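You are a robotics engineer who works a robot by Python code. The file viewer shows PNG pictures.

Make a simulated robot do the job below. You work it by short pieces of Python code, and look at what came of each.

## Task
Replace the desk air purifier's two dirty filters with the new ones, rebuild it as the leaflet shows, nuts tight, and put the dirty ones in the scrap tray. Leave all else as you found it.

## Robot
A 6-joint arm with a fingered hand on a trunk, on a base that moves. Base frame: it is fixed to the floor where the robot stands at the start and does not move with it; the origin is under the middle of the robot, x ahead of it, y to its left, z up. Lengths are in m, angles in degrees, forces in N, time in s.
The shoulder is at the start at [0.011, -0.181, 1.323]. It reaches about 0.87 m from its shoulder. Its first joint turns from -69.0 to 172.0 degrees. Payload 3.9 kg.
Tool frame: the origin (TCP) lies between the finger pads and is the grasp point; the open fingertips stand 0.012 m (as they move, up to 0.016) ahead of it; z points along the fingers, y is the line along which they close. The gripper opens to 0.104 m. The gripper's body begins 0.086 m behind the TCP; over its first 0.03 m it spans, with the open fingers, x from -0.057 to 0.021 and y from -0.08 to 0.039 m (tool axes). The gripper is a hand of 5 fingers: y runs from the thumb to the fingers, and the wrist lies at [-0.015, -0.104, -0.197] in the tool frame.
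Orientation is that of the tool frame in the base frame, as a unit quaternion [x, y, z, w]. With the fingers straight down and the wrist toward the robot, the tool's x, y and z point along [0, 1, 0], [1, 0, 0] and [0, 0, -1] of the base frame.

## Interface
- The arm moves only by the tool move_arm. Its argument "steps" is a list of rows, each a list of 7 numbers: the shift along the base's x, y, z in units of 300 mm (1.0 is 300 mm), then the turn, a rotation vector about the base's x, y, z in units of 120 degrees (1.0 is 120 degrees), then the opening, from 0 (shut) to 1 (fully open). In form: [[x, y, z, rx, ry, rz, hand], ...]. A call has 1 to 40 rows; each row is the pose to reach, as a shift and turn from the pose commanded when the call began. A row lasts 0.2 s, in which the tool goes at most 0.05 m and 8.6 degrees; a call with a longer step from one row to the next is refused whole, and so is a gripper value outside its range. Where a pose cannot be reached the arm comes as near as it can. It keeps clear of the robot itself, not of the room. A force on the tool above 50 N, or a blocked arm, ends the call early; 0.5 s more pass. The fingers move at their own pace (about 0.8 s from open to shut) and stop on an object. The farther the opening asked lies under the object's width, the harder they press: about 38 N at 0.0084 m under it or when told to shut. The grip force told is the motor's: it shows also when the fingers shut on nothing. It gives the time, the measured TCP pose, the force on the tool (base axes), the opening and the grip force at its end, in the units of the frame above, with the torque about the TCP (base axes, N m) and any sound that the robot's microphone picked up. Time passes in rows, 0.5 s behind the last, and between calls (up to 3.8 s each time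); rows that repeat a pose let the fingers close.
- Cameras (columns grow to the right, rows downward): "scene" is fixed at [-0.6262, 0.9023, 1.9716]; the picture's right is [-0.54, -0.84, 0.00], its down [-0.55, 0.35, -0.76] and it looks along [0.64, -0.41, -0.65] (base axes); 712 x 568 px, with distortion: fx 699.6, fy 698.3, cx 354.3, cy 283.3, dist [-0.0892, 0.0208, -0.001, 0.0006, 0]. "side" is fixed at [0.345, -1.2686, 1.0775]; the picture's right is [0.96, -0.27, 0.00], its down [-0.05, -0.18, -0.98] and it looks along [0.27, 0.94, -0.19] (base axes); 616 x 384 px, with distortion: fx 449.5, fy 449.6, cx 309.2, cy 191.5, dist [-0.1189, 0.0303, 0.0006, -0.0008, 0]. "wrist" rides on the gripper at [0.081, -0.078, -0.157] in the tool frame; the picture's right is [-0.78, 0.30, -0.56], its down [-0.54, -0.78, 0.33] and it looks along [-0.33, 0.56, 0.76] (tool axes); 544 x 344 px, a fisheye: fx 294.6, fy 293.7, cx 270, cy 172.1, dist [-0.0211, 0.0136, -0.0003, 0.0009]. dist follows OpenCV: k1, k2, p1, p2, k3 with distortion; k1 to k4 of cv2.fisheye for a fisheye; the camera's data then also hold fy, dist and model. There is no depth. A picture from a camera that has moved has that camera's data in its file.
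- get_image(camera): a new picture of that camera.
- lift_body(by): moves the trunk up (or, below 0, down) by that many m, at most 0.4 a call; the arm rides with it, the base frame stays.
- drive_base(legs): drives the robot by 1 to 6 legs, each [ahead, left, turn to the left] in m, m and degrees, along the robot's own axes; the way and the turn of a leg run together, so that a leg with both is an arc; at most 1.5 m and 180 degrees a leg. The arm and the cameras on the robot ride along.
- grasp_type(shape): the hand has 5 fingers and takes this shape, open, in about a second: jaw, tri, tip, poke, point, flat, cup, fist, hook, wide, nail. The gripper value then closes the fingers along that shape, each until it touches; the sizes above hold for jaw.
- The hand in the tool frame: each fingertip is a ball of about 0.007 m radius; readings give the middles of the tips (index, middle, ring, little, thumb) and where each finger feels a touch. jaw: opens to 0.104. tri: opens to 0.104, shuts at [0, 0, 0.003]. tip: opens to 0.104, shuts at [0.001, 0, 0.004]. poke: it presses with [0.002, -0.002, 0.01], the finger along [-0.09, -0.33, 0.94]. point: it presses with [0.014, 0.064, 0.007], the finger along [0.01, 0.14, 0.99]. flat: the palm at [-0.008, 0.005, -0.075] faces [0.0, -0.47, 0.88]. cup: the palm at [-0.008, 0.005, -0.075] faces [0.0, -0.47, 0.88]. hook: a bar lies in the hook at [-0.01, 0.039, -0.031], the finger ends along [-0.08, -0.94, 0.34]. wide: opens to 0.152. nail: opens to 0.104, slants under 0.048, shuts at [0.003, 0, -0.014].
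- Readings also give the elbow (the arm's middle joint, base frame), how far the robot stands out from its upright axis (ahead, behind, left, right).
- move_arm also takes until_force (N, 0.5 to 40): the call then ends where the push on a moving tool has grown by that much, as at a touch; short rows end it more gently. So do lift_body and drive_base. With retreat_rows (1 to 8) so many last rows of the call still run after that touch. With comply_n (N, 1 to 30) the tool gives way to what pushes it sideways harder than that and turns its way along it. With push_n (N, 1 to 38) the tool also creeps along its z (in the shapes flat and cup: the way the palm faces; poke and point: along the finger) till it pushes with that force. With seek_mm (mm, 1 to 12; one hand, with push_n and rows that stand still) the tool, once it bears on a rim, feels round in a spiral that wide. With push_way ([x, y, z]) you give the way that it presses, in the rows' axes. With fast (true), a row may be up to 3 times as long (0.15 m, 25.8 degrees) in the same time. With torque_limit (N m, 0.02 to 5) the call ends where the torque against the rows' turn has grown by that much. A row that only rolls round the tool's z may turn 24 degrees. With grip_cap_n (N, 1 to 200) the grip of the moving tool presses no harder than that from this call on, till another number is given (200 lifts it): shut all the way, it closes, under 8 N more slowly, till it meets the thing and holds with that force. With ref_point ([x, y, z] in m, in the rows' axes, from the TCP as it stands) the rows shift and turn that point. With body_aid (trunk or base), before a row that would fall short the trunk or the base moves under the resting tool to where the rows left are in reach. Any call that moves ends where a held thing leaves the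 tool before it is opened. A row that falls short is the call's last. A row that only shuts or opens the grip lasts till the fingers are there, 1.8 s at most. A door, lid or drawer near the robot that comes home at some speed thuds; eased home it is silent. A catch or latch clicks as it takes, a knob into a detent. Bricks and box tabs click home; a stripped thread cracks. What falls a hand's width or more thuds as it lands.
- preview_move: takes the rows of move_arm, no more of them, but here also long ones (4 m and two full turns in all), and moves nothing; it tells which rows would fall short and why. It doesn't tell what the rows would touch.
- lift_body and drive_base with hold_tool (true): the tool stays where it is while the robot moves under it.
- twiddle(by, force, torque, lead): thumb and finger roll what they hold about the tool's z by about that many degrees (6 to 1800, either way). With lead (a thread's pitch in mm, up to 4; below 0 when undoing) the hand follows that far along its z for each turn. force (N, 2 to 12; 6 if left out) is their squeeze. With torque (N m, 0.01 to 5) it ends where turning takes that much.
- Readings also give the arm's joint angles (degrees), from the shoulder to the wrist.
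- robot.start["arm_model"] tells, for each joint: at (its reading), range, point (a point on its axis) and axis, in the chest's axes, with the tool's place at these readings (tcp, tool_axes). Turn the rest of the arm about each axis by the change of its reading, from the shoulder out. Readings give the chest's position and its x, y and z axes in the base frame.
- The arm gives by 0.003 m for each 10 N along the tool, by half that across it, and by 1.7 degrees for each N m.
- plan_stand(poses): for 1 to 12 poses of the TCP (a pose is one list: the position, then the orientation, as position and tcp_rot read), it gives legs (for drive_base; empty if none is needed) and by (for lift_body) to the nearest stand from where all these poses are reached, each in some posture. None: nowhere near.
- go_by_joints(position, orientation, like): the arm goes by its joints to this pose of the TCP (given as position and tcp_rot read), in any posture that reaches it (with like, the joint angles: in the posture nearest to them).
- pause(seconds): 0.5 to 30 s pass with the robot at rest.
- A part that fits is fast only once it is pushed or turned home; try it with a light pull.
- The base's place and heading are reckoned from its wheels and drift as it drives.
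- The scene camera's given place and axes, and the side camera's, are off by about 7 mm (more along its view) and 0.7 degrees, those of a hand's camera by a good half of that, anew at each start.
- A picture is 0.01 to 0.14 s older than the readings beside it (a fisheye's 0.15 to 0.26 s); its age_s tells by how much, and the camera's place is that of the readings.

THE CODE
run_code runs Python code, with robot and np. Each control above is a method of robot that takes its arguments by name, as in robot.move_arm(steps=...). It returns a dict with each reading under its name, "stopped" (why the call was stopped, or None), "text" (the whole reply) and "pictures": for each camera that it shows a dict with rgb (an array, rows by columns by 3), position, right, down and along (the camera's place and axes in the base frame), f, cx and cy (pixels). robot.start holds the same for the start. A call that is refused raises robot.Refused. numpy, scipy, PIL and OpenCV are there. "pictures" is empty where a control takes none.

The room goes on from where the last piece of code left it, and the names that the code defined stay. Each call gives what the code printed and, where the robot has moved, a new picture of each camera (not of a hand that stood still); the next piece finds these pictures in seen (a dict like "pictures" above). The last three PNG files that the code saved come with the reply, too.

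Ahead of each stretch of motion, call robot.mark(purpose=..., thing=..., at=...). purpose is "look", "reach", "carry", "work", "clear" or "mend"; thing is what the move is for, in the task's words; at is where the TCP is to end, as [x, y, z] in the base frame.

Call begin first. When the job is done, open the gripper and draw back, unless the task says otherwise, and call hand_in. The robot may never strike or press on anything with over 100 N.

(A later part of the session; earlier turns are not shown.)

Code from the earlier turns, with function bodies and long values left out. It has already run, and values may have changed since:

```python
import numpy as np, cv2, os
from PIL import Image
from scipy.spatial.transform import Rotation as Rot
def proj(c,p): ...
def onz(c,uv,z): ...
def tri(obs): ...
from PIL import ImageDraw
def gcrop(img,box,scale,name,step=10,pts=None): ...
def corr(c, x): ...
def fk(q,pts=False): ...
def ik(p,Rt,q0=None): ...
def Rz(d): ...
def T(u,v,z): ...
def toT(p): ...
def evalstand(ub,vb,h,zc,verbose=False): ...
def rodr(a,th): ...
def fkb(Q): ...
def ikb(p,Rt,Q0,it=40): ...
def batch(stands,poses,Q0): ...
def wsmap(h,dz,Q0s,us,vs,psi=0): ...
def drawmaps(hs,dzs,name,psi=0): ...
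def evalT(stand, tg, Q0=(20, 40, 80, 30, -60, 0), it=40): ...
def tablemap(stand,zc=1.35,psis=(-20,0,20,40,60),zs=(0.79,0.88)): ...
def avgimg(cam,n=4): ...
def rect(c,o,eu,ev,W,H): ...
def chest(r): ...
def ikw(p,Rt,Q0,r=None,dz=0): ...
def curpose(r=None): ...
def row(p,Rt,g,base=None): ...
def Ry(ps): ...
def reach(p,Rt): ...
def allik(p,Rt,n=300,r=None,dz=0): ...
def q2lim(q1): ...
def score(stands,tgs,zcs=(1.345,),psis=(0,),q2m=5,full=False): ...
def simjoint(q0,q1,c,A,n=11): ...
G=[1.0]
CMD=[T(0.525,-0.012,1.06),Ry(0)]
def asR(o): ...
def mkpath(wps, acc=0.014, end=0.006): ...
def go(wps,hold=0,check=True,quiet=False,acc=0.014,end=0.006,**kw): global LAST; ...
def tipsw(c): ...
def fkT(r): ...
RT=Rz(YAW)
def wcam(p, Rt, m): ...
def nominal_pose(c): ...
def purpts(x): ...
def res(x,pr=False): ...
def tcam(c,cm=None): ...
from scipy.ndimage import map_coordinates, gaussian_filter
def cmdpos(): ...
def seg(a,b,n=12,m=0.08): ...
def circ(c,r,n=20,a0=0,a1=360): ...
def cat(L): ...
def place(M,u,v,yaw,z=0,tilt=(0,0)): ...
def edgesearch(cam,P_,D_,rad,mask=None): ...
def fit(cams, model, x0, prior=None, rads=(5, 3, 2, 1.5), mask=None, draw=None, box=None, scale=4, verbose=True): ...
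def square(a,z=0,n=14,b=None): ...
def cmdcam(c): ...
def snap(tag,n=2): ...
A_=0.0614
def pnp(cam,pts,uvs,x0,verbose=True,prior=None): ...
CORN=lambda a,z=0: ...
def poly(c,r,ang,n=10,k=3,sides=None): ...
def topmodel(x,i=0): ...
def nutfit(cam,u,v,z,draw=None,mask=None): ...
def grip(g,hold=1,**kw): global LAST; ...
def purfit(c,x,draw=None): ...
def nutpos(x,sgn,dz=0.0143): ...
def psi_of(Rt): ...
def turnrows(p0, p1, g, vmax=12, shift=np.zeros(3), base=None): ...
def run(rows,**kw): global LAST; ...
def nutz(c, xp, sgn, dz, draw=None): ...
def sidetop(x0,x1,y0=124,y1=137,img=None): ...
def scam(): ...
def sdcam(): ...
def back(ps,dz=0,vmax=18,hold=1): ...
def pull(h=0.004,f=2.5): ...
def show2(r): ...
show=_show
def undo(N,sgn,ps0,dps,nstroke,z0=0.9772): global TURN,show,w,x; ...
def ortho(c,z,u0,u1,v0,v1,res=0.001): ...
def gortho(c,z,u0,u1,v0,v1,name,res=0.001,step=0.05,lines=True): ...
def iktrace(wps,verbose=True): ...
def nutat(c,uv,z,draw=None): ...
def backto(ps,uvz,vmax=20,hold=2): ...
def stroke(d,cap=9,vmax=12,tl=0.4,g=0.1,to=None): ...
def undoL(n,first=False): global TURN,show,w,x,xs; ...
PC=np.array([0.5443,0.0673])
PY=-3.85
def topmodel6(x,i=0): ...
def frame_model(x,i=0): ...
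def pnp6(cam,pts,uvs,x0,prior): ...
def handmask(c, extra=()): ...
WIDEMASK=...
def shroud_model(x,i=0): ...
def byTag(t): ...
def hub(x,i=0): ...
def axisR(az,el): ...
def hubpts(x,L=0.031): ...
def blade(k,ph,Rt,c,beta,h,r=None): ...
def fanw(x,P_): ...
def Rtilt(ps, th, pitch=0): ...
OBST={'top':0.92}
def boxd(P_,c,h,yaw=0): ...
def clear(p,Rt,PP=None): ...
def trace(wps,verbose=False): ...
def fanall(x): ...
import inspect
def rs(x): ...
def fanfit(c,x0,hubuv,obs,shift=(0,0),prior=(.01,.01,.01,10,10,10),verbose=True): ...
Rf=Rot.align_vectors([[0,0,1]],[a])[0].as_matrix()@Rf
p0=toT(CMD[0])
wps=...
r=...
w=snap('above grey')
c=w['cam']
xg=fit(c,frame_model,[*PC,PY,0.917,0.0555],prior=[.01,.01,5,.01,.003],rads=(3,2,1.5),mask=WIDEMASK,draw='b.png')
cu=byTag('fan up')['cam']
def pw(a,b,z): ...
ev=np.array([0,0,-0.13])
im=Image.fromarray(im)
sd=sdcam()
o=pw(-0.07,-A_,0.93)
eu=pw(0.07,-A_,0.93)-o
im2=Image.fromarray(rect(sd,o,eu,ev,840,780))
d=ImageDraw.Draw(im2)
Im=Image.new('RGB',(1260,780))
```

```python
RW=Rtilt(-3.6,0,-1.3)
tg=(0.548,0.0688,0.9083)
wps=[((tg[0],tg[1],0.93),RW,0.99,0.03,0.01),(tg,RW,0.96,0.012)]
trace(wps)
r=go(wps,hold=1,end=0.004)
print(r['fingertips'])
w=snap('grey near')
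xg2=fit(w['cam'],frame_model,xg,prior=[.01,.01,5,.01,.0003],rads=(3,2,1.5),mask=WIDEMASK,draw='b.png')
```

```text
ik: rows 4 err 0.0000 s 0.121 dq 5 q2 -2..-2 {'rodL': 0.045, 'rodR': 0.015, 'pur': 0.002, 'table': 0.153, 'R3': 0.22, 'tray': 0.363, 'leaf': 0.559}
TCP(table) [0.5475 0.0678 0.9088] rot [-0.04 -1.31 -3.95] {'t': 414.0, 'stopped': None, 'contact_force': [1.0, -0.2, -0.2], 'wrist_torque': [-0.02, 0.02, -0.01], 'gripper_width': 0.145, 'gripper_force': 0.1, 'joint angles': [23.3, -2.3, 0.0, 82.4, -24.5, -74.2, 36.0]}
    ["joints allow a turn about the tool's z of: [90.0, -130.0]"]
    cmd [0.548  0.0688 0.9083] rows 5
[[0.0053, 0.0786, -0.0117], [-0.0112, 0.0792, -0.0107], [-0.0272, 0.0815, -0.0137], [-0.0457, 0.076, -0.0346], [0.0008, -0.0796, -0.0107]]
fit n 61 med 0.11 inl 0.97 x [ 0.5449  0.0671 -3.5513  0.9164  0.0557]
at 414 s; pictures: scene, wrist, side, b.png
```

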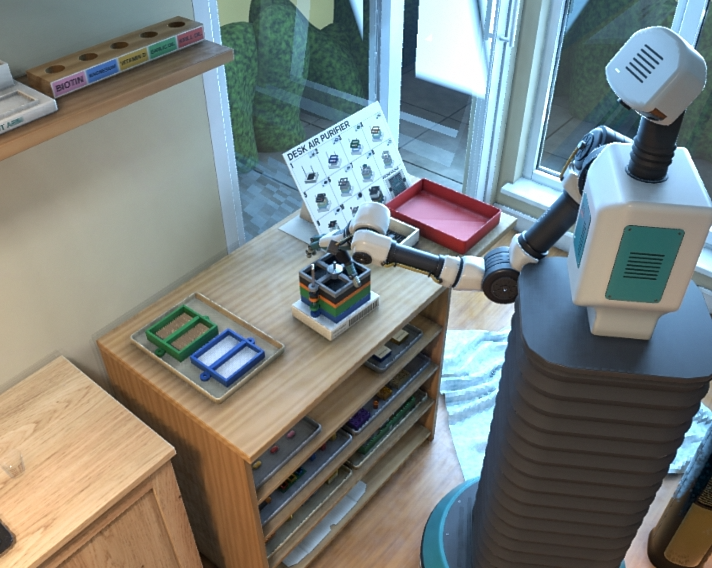

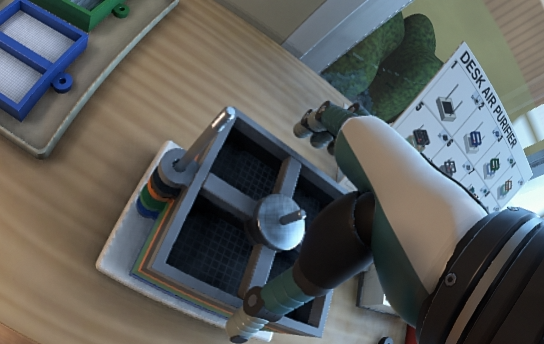

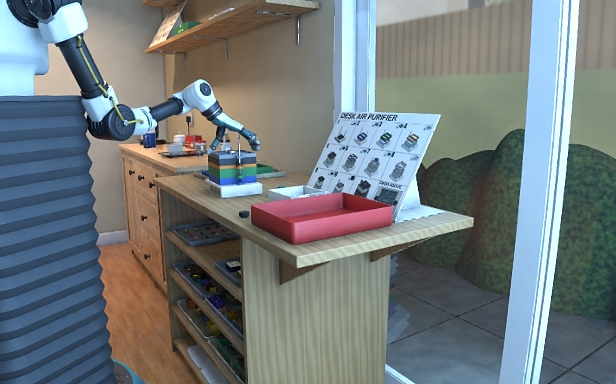

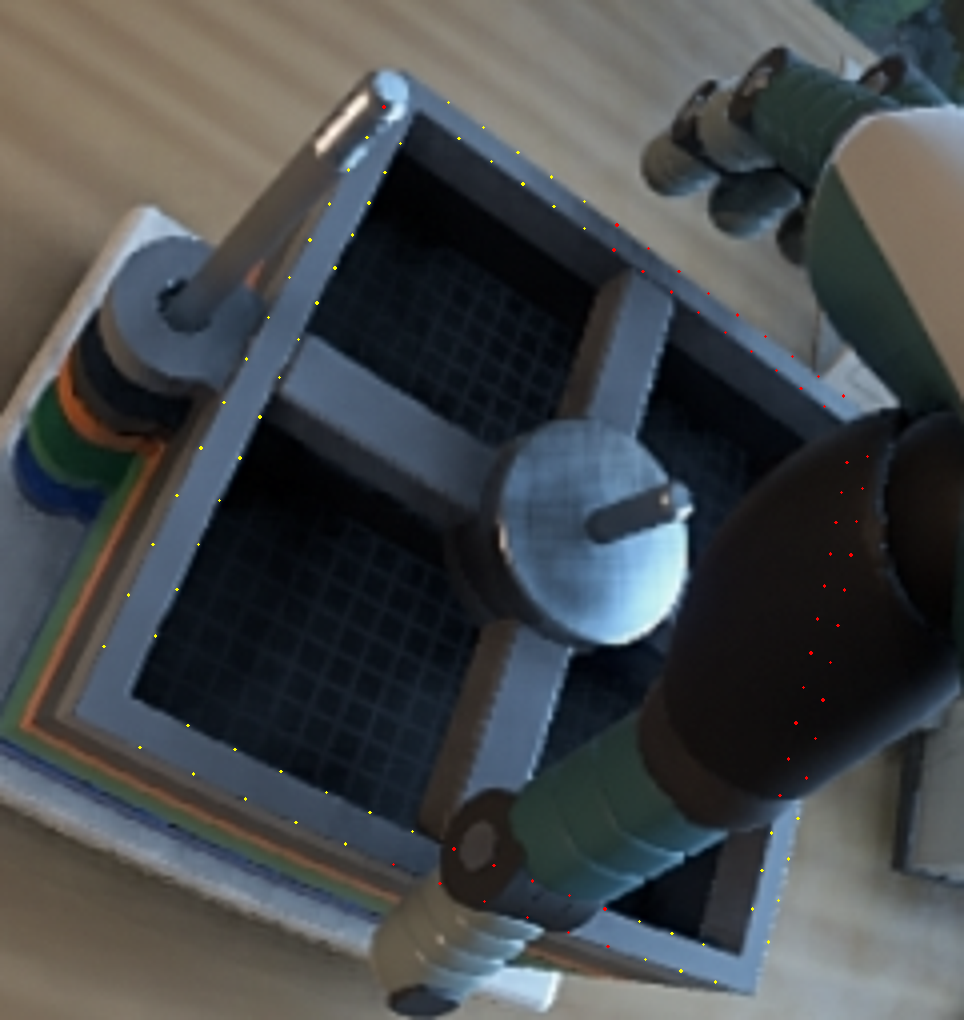

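```python
def touches(r):
    p,Rt=CMD[0],CMD[1]; out=[]
    for nm,t,ti in zip('IMRLT',r.get('touch') or [None]*5,r['fingertips']):
        if t is not None and not isinstance(t,str): out.append((nm,toT(p+Rt@np.array(t)).round(4).tolist(),'ball z %.4f'%(p+Rt@np.array(ti))[2]))
    return out
r=grip(0.6,2,grip_cap_n=12)
print(touches(r))
w=snap('grey gripped')
xg3=fit(w['cam'],frame_model,xg2,prior=[.01,.01,5,.01,.0003],rads=(3,2,1.5),mask=WIDEMASK,draw='b.png')
```

```text
TCP(table) [0.5483 0.0681 0.9115] rot [ 0.05 -1.24 -3.79] {'t': 415.6, 'stopped': None, 'contact_force': [0.2, -0.4, 2.2], 'wrist_torque': [0.06, -0.07, 0.09], 'gripper_width': 0.1157, 'gripper_force': 11.5, 'joint angles': [23.3, -2.3, 0.0, 82.7, -24.4, -74.2, 35.8]}
    ['mean force: [0.68, -0.19, 1.24]', 'touch: [[0.0062, 0.0588, -0.002], [-0.0109, 0.0585, 0.0007], [-0.027, 0.0594, -0.0027], -, [0.0008, -0.0651, -0.0056]]', "joints allow a turn about the tool's z of: [90.0, -130.0]"]
   tips [[0.0056, 0.0648, 0.0008], [-0.0113, 0.0645, 0.002], [-0.0267, 0.0642, -0.0013], [-0.0431, 0.0559, -0.0181], [0.0011, -0.0702, -0.0035]]
[('I', [0.607, 0.0713, 0.9116], 'ball z 0.9090'), ('M', [0.6057, 0.0542, 0.9089], 'ball z 0.9078'), ('R', [0.6055, 0.0381, 0.9123], 'ball z 0.9111'), ('T', [0.483, 0.0737, 0.9124], 'ball z 0.9102')]
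fit n 65 med 0.15 inl 0.95 x [ 0.5448  0.0671 -3.7528  0.9148  0.0558]
at 416 s; pictures: scene, wrist, side, b.png
```

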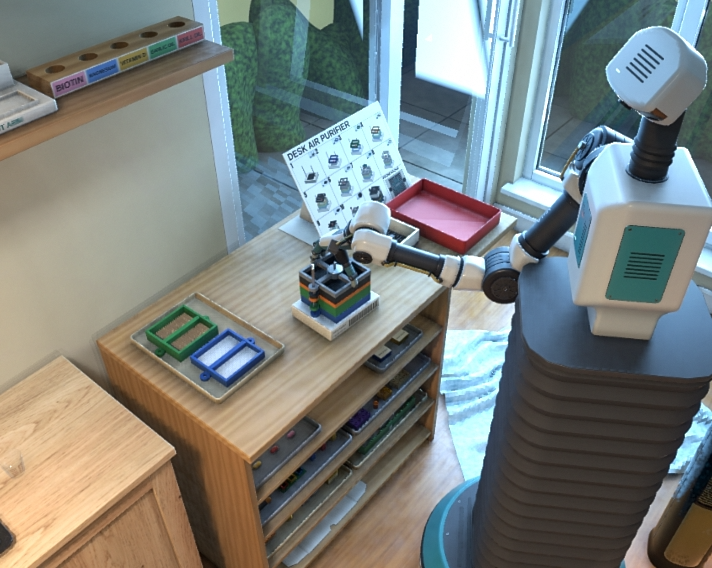

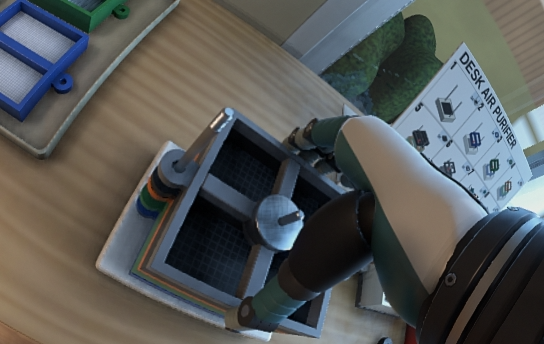

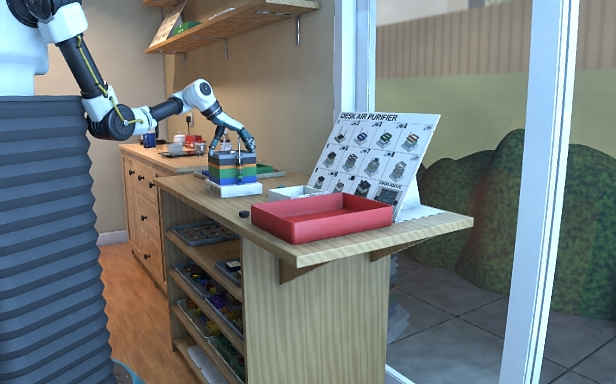

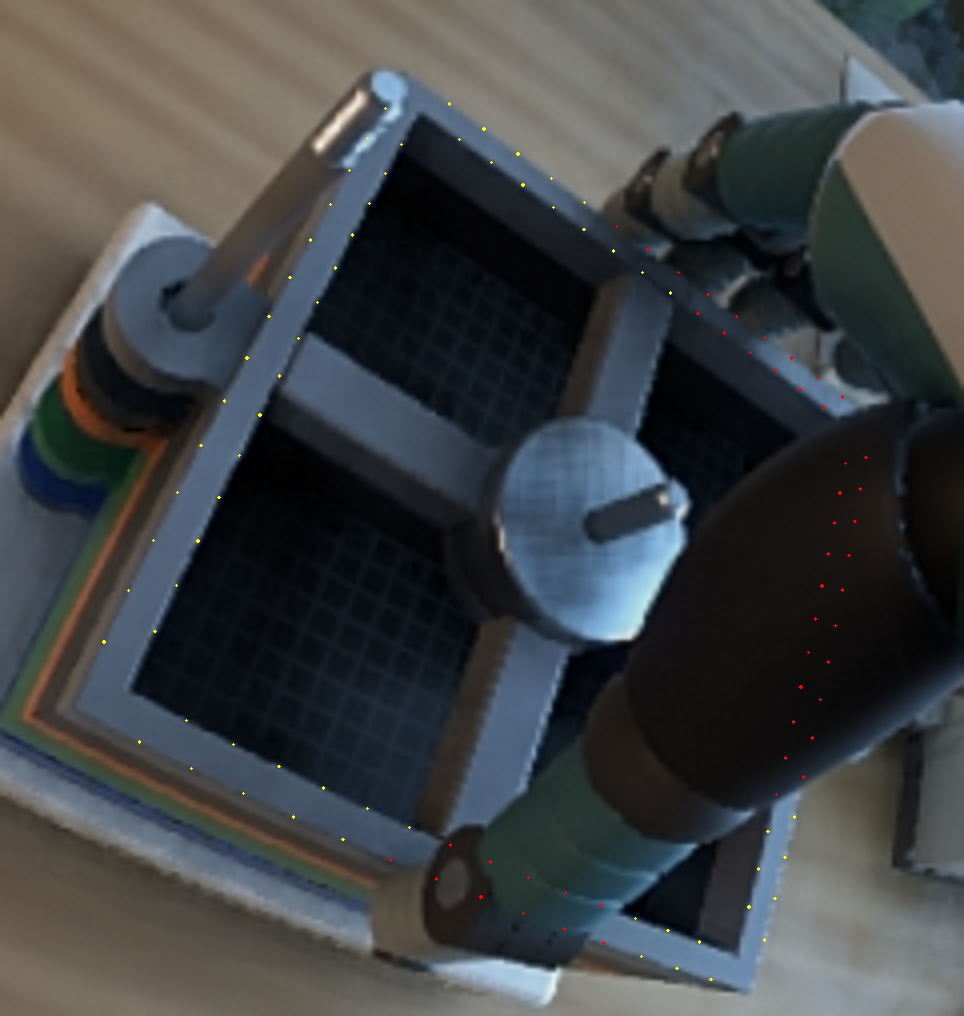

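```python
robot.mark(purpose='carry',thing='grey motor plate',at=list(T(0.617,-0.238,0.836)))
r=go([((tg[0],tg[1],1.003),RW,0.6,0.02)],until_force=7,end=0.01)
print(touches(r))
w=snap('grey lifted')
x0=xg3.copy(); x0[3]+=toT(CMD[0])[2]-tg[2]
def frame6(x,i=0): return place(cat([square(A_),square(0.0557)]),x[0],x[1],x[2],x[3],x[4:6])
xl=fit(w['cam'],frame6,[*x0[:4],0,0],prior=[.01,.01,5,.01,3,3],rads=(4,3,2,1.5),mask=WIDEMASK,draw='b.png')
print('rel',xl[[0,1,3]]-toT(CMD[0]))
```

```text
TCP(table) [0.5476 0.0684 1.0028] rot [ 0.05 -1.24 -3.79] {'t': 419.7, 'stopped': None, 'contact_force': [-0.7, 0.8, -1.9], 'wrist_torque': [0.02, -0.01, 0.02], 'gripper_width': 0.1154, 'gripper_force': 11.8, 'joint angles': [29.5, -2.8, 0.0, 91.9, -24.0, -88.6, 29.8]}
    ['touch: [[0.0051, 0.0577, -0.0021], [-0.011, 0.0569, 0.0016], [-0.0269, 0.0581, -0.0016], -, [0.0002, -0.0671, -0.0055]]', "joints allow a turn about the tool's z of: [80.0, -130.0]"]
    cmd [0.548  0.0688 1.003 ] rows 6
[('I', [0.6058, 0.0703, 1.0064], 'ball z 1.0044'), ('M', [0.6041, 0.0542, 1.0027], 'ball z 1.0019'), ('R', [0.6042, 0.0383, 1.0059], 'ball z 1.0045'), ('T', [0.4809, 0.0732, 1.007], 'ball z 1.0063')]
fit n 52 med 0.27 inl 0.71 x [ 0.5454  0.0674 -2.6923  1.0101 -2.6137 -0.8791]
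rel [-0.0026 -0.0014  0.0071]
at 420 s; pictures: scene, wrist, side, b.png
```

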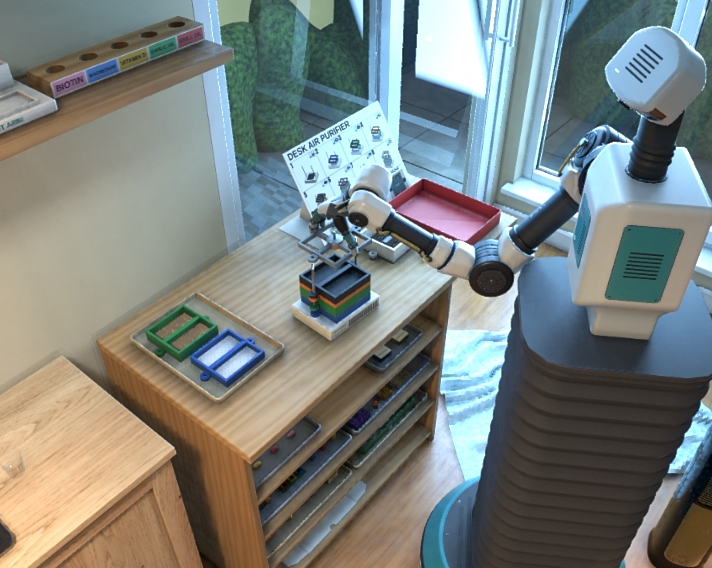

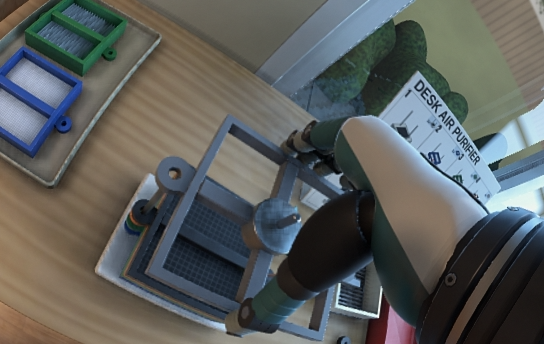

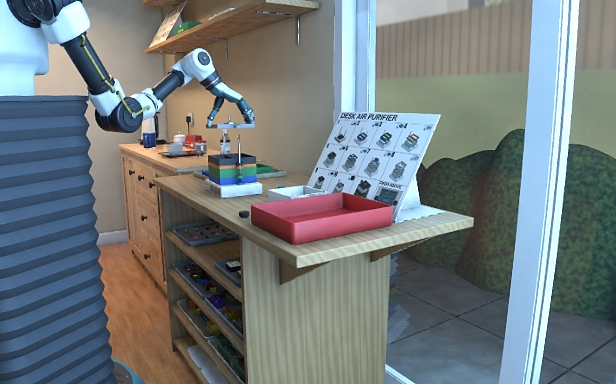

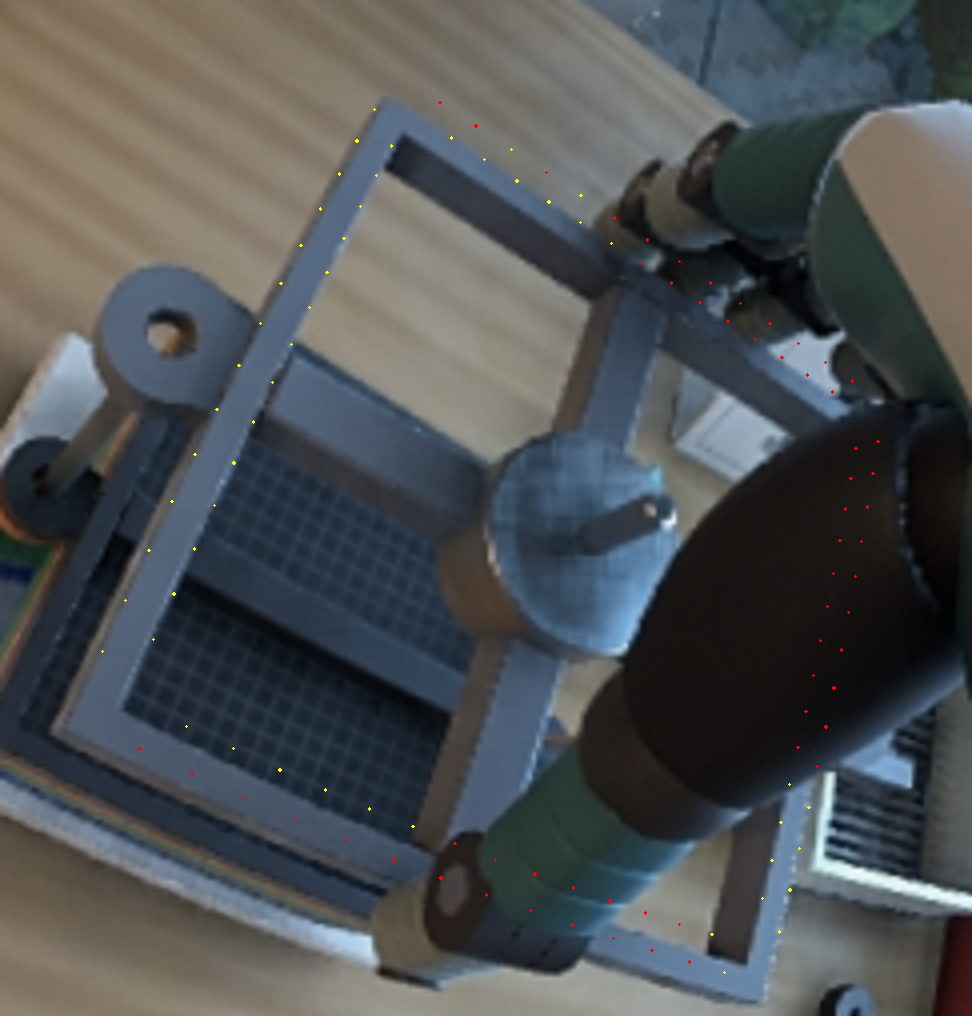

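```python
def escore(cam,M,mask=None):
    P_,D_=M; img=cam['rgb'].astype(float); uv=proj(cam,P_); t=proj(cam,P_+D_*0.001)-uv; t/=np.linalg.norm(t,axis=1,keepdims=True); n=np.c_[-t[:,1],t[:,0]]
    f=lambda X:np.stack([map_coordinates(img[...,k],[X[:,1],X[:,0]],order=1,mode='nearest') for k in range(3)],-1)
    g=np.linalg.norm(f(uv+0.8*n)-f(uv-0.8*n),axis=1)
    ok=(uv[:,0]>3)&(uv[:,1]>3)&(uv[:,0]<img.shape[1]-4)&(uv[:,1]<img.shape[0]-4)
    if mask is not None: ok&=mask(uv)
    return np.sqrt(np.minimum(g[ok],60)).mean()
def mfit(cam,model,x0,sd_,prior,mask=None,n=400,top=6,draw=None,seed=0,**kw):
    rng=np.random.default_rng(seed); x0=np.array(x0,float)
    X=x0+rng.normal(size=(n,len(x0)))*np.array(sd_); X[0]=x0
    S=[escore(cam,model(x,0),mask) for x in X]; best=None
    for i in np.argsort(S)[::-1][:top]:
        x=fit(cam,model,X[i],prior=prior,rads=(2,1.5),mask=mask,verbose=False); s=escore(cam,model(x,0),mask)
        if best is None or s>best[0]: best=(s,x)
    print('score',round(best[0],2),end=' ')
    return fit(cam,model,best[1],prior=prior,rads=(1.5,1.2),mask=mask,draw=draw,**kw)
import time; t0=time.time()
xl=mfit(w['cam'],frame6,[x0[0]-0.002,x0[1],x0[2],x0[3],0,0],[.002,.002,1,.0015,1,0.7],[.01,.01,5,.01,3,3],WIDEMASK,n=1500,draw='b.png')
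print('rel',xl[[0,1,3]]-toT(CMD[0]),time.time()-t0)
```

```text
score 6.06 fit n 70 med 0.18 inl 0.87 x [ 0.5423  0.0671 -3.6093  1.009  -2.5631  1.3512]
rel [-0.0057 -0.0017  0.006 ] 4.813985824584961
at 420 s; pictures: b.png
```

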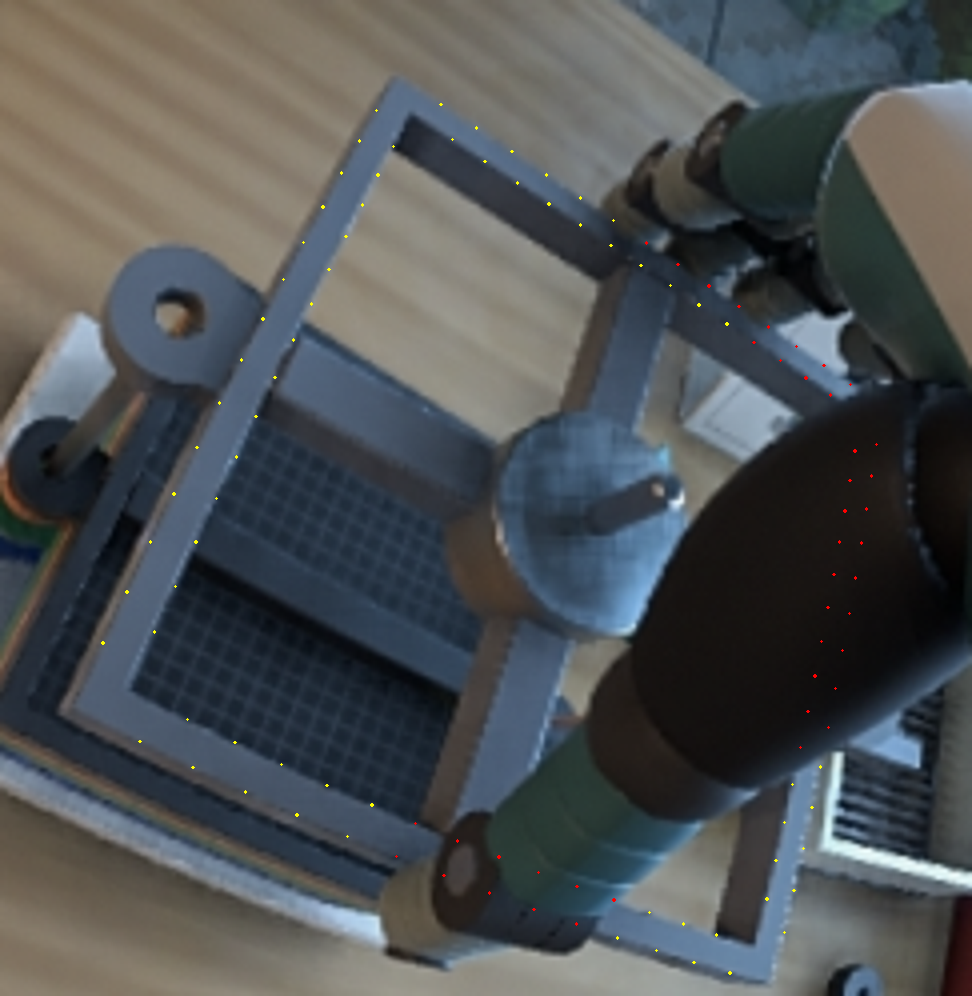

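```python
def inhand(x):
    # part pose (u,v,yaw,ztop,tx,ty) -> pose in tool frame
    Rp=RT@Rz(x[2])@Rot.from_rotvec([x[4],x[5],0],degrees=True).as_matrix(); pp=T(x[0],x[1],x[3])
    return (pp-CMD[0])@CMD[1],CMD[1].T@Rp
def toolfor(H,u,v,yaw,ztop):
    Rt=RT@Rz(yaw)@H[1].T; return tuple(toT(T(u,v,ztop)-Rt@H[0])),Rt
def partnow(H):
    Rp=RT.T@CMD[1]@H[1]; p=toT(CMD[0]+CMD[1]@H[0]); yaw=np.degrees(np.arctan2(Rp[1,0]-Rp[0,1],Rp[0,0]+Rp[1,1]))
    rv=Rot.from_matrix(Rz(-yaw)@Rp).as_rotvec(degrees=True); return np.array([p[0],p[1],yaw,p[2],rv[0],rv[1]])
H=inhand(xl); print(partnow(H))
cs=byTag('fan lift')['cam']
xs=fit(cs,frame_model,[0.6133,-0.2403,1.65,0.831,0.058],prior=[.01,.01,5,.003,.003],rads=(4,3,2,1.5),draw='a.png')
pt,Rt_=toolfor(H,0.6133,-0.2403,1.65,0.831+0.0125+0.02)
wps=[((0.56,0.0,1.012),RW,0.6,0.04,0.03),((0.595,-0.14,1.005),Rt_,0.6,0.04,0.04),((pt[0],pt[1],0.90),Rt_,0.6,0.04,0.03),(pt,Rt_,0.6,0.02)]
tr=trace(wps); print(pt)
```

```text
[ 0.5423  0.0671 -3.6093  1.009  -2.5631  1.3512]
fit n 100 med 0.11 inl 0.97 x [ 0.6112 -0.2382  1.7924  0.8313  0.0555]
ik: rows 13 err 0.0000 s 0.078 dq 9 q2 -0..48 {'rodL': 0.103, 'rodR': 0.06, 'pur': 0.098, 'table': 0.101, 'R3': 0.053, 'tray': 0.072, 'leaf': 0.115}
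(np.float64(0.6189129058012832), np.float64(-0.2377910130585557), np.float64(0.8577290760422911))
at 420 s; pictures: a.png
```

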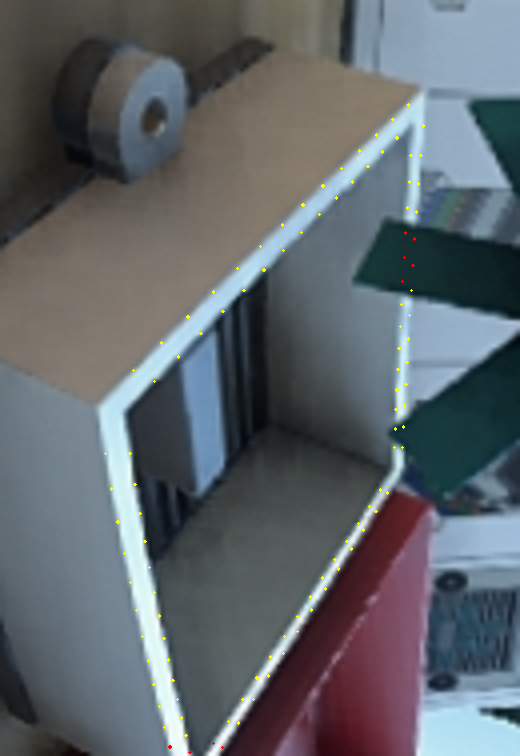

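```python
r=go(wps,hold=2,end=0.004)
print(touches(r))
w=snap('grey over shroud')
xl=mfit(w['cam'],frame6,partnow(H),[.001,.001,0.5,.001,1,0.5],[.01,.01,5,.01,3,3],WIDEMASK,n=500,draw='b.png')
H2=inhand(xl); print(H[0],H2[0])
xs=mfit(w['cam'],frame_model,[0.6125,-0.2395,1.7,0.831,0.0555],[.002,.002,0.5,.0005,0],[.01,.01,5,.002,.0003],WIDEMASK,draw='a.png')
```

```text
TCP(table) [ 0.618  -0.2379  0.8572] rot [ 2.63 -2.62  1.46] {'t': 423.0, 'stopped': None, 'contact_force': [0.2, -0.7, -1.8], 'wrist_torque': [0.0, -0.02, -0.01], 'gripper_width': 0.1172, 'gripper_force': 12.3, 'joint angles': [5.5, 42.4, 0.0, 76.3, 26.8, -47.9, 28.5]}
    ['mean force: [0.2, -0.4, -1.55]', 'touch: [[0.0062, 0.0585, -0.0003], [-0.0108, 0.0582, 0.0024], [-0.0265, 0.0574, -0.0013], -, [0.0013, -0.0659, -0.0046]]', "joints allow a turn about the tool's z of: [100.0, -60.0]"]
    cmd [ 0.6189 -0.2378  0.8577] rows 15
[('I', [0.6771, -0.23, 0.861], 'ball z 0.8607'), ('M', [0.6775, -0.2469, 0.8575], 'ball z 0.8577'), ('R', [0.677, -0.2627, 0.8605], 'ball z 0.8595'), ('T', [0.5529, -0.2385, 0.8593], 'ball z 0.8585')]
score 7.01 fit n 66 med 0.17 inl 0.91 x [ 0.6132 -0.2398  1.2069  0.8669  0.0066  1.2234]
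[-0.0021 -0.0054 -0.0061] [-0.0015 -0.0054 -0.0095]
score 6.08 fit n 66 med 0.22 inl 0.76 x [ 0.6129 -0.2373  1.4152  0.834   0.0553]
at 423 s; pictures: scene, wrist, side, b.png, a.png
```

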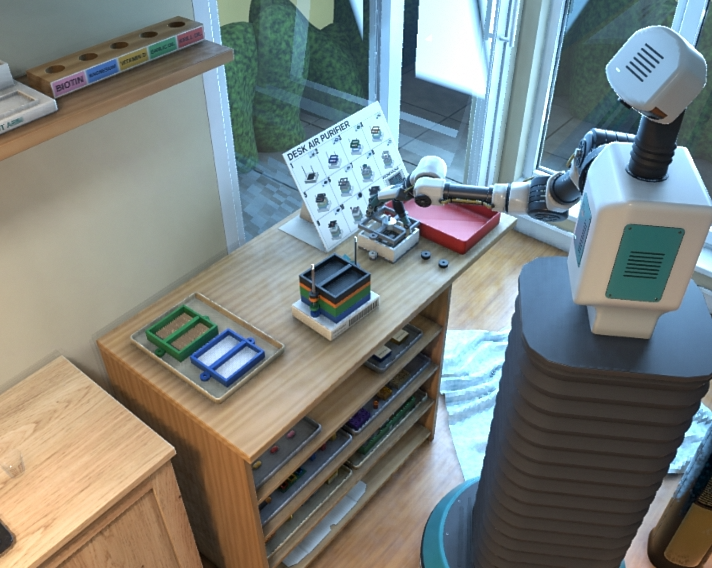

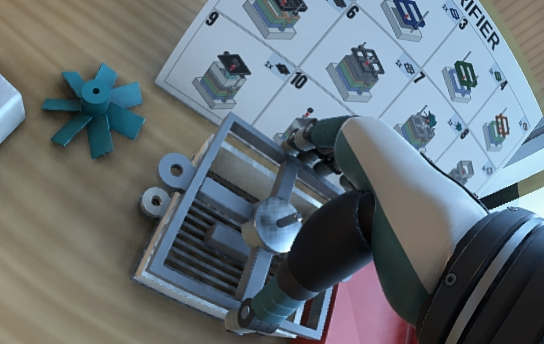

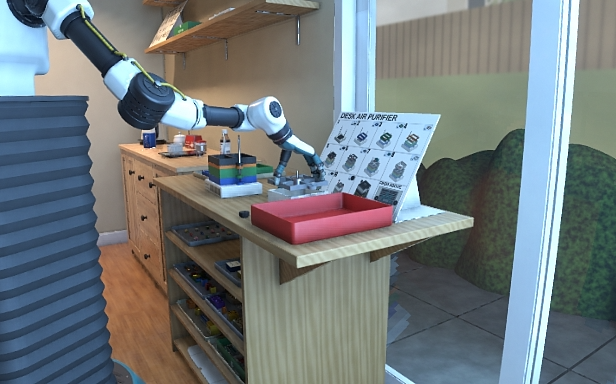

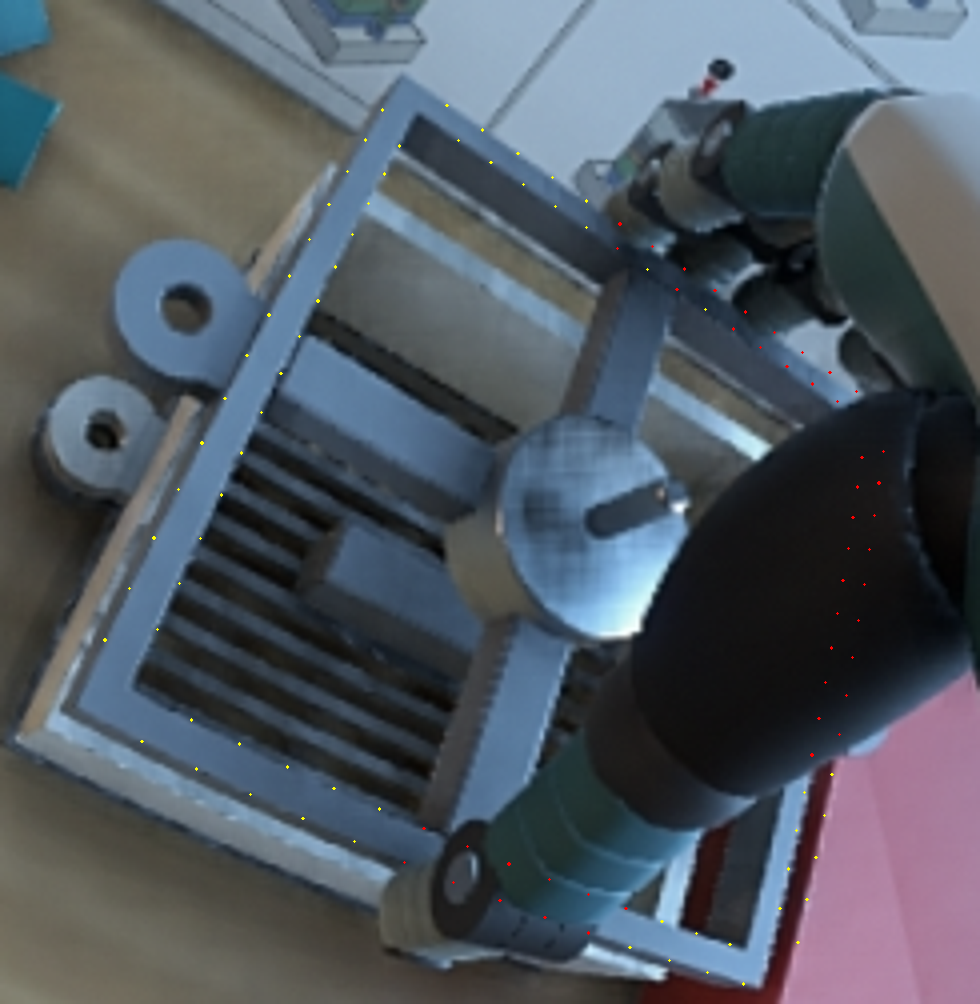

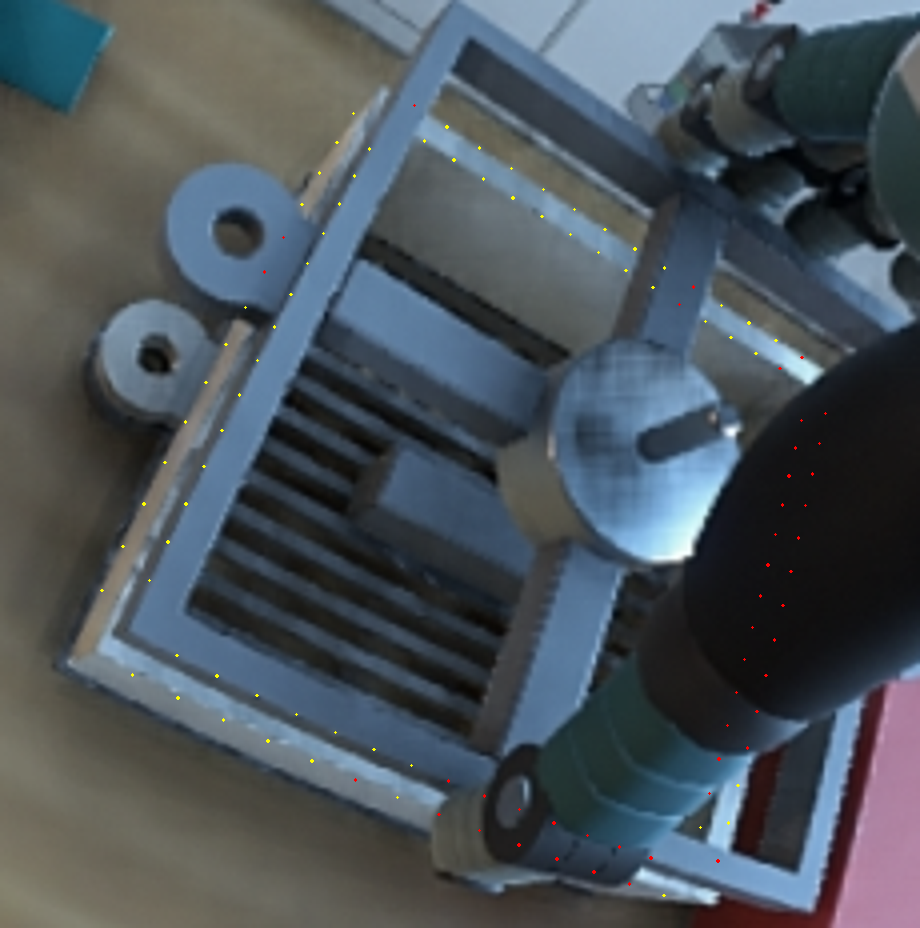

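```python
r=go([((pt[0],pt[1],0.842),Rt_,0.6,0.01),((pt[0],pt[1],0.831),Rt_,0.6,0.0025)],until_force=3,end=0.0025)
print(touches(r))
w=snap('grey down')
xl=mfit(w['cam'],frame6,partnow(H),[.001,.001,0.5,.001,1,0.5],[.01,.01,5,.01,3,3],WIDEMASK,n=500,draw='b.png')
```

```text
TCP(table) [ 0.6179 -0.2404  0.8385] rot [ 2.52 -2.28  1.46] {'t': 425.0, 'stopped': "stopped in row 6: the force on the tool changed by as much as was asked; the commanded pose now lies on the row's line, as far along as the tool got", 'contact_force': [-0.1, 0.0, -0.7], 'wrist_torque': [0.0, 0.06, -0.03], 'gripper_width': 0.1167, 'gripper_force': 12.2, 'joint angles': [6.8, 40.4, 0.0, 72.5, 26.1, -45.7, 26.4]}
    ['touch: [[0.0059, 0.0581, -0.0005], [-0.0101, 0.0576, 0.0017], [-0.0257, 0.0578, -0.0021], -, [0.0004, -0.0667, -0.004]]', "joints allow a turn about the tool's z of: [90.0, -60.0]", "stopped in row 6: the force on the tool changed by as much as was asked; the commanded pose now lies on the row's line, as far along as the tool got"]
    cmd [ 0.6189 -0.2377  0.8379] rows 7
[('I', [0.6767, -0.2303, 0.8413], 'ball z 0.8407'), ('M', [0.6768, -0.2462, 0.8384], 'ball z 0.8378'), ('R', [0.6772, -0.2619, 0.8415], 'ball z 0.8397'), ('T', [0.5521, -0.2393, 0.8388], 'ball z 0.8377')]
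score 7.05 fit n 67 med 0.1 inl 0.99 x [ 0.6139 -0.2401  1.5849  0.8433  0.1751 -0.3313]
at 425 s; pictures: scene, wrist, side, b.png
```

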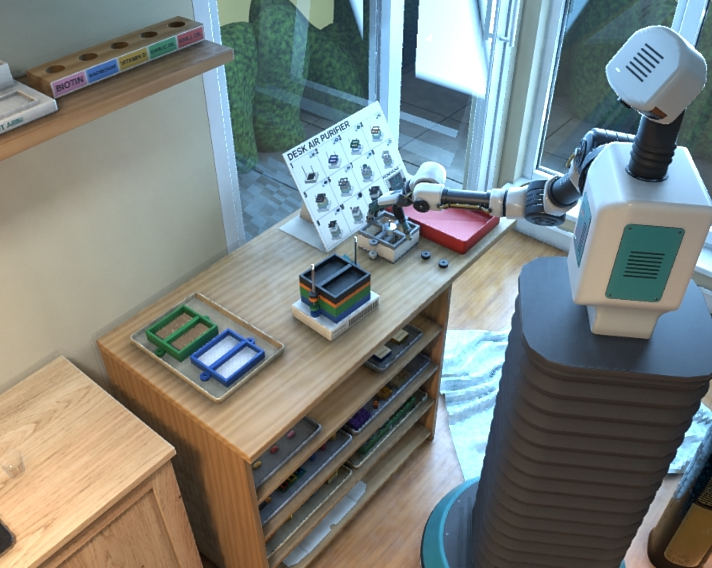

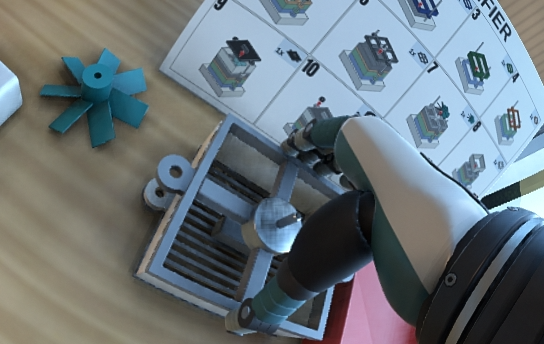

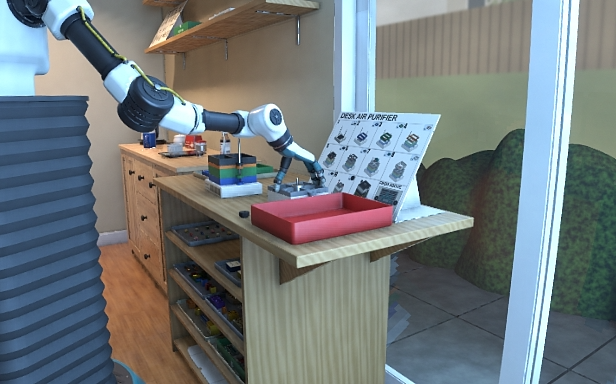

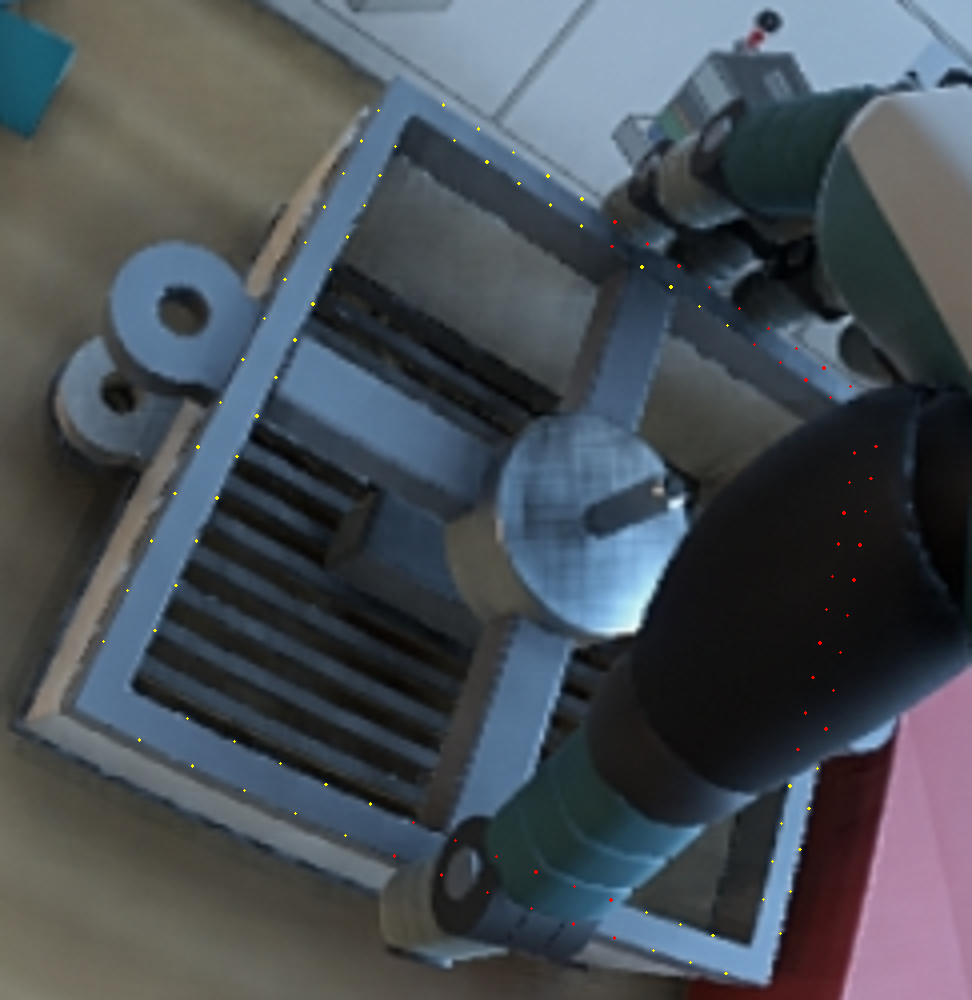

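```python
GREYPARK=dict(x=xl.copy(),tcp=toT(CMD[0]).copy(),R=CMD[1].copy())
p0=toT(CMD[0])
robot.mark(purpose='clear',thing='grey motor plate',at=list(T(p0[0],p0[1],p0[2]+0.04)))
r=grip(0.99,1)
OBST['top']=0.905
RW=Rtilt(-3.7,0,-1.3)
wps=[((p0[0],p0[1],0.885),Rt_,0.99,0.03,0.025),((0.585,-0.12,0.985),RW,0.99,0.045,0.05),((0.549,0.06,0.99),RW,0.99,0.045,0.03),((0.548,0.0705,0.935),RW,0.99,0.03)]
trace(wps)
robot.mark(purpose='reach',thing='black block',at=list(T(0.548,0.0705,0.895)))
r=go(wps,hold=2,end=0.004)
w=snap('above black')
xk=mfit(w['cam'],frame_model,[*PC,PY,0.904,0.0557],[.001,.001,0.5,.001,0],[.01,.01,5,.01,.0003],WIDEMASK,draw='b.png')
```

```text
TCP(table) [ 0.6185 -0.2385  0.8369] rot [ 2.56 -2.53  1.46] {'t': 426.2, 'stopped': None, 'contact_force': [-0.4, -0.2, 0.2], 'wrist_torque': [-0.02, -0.03, 0.02], 'gripper_width': 0.1502, 'gripper_force': 0.1, 'joint angles': [6.8, 40.3, 0.0, 72.4, 25.8, -45.5, 26.5]}
    ['mean force: [-0.15, -0.3, -0.01]', "joints allow a turn about the tool's z of: [90.0, -60.0]"]
   tips [[0.006, 0.0806, -0.0125], [-0.0112, 0.0832, -0.0131], [-0.0269, 0.0829, -0.0157], [-0.0459, 0.075, -0.0336], [0.0001, -0.0832, -0.014]]
ik: rows 12 err 0.0000 s 0.082 dq 9 q2 -3..44 {'rodL': 0.055, 'rodR': 0.017, 'pur': 0.058, 'table': 0.096, 'R3': 0.048, 'tray': 0.068, 'leaf': 0.113}
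TCP(table) [0.5481 0.0717 0.934 ] rot [ 0.21 -1.26 -3.95] {'t': 429.2, 'stopped': None, 'contact_force': [-0.1, 1.0, -1.2], 'wrist_torque': [0.01, 0.04, -0.01], 'gripper_width': 0.1503, 'gripper_force': 0.0, 'joint angles': [24.8, -3.0, 0.0, 85.1, -24.8, -77.8, 34.4]}
    ['mean force: [-0.14, 0.01, 0.08]', "joints allow a turn about the tool's z of: [90.0, -140.0]"]
    cmd [0.548  0.0705 0.935 ] rows 14
score 6.03 fit n 68 med 0.17 inl 0.93 x [ 0.5445  0.0652 -3.637   0.9069  0.0555]
at 429 s; pictures: scene, wrist, side, b.png
```

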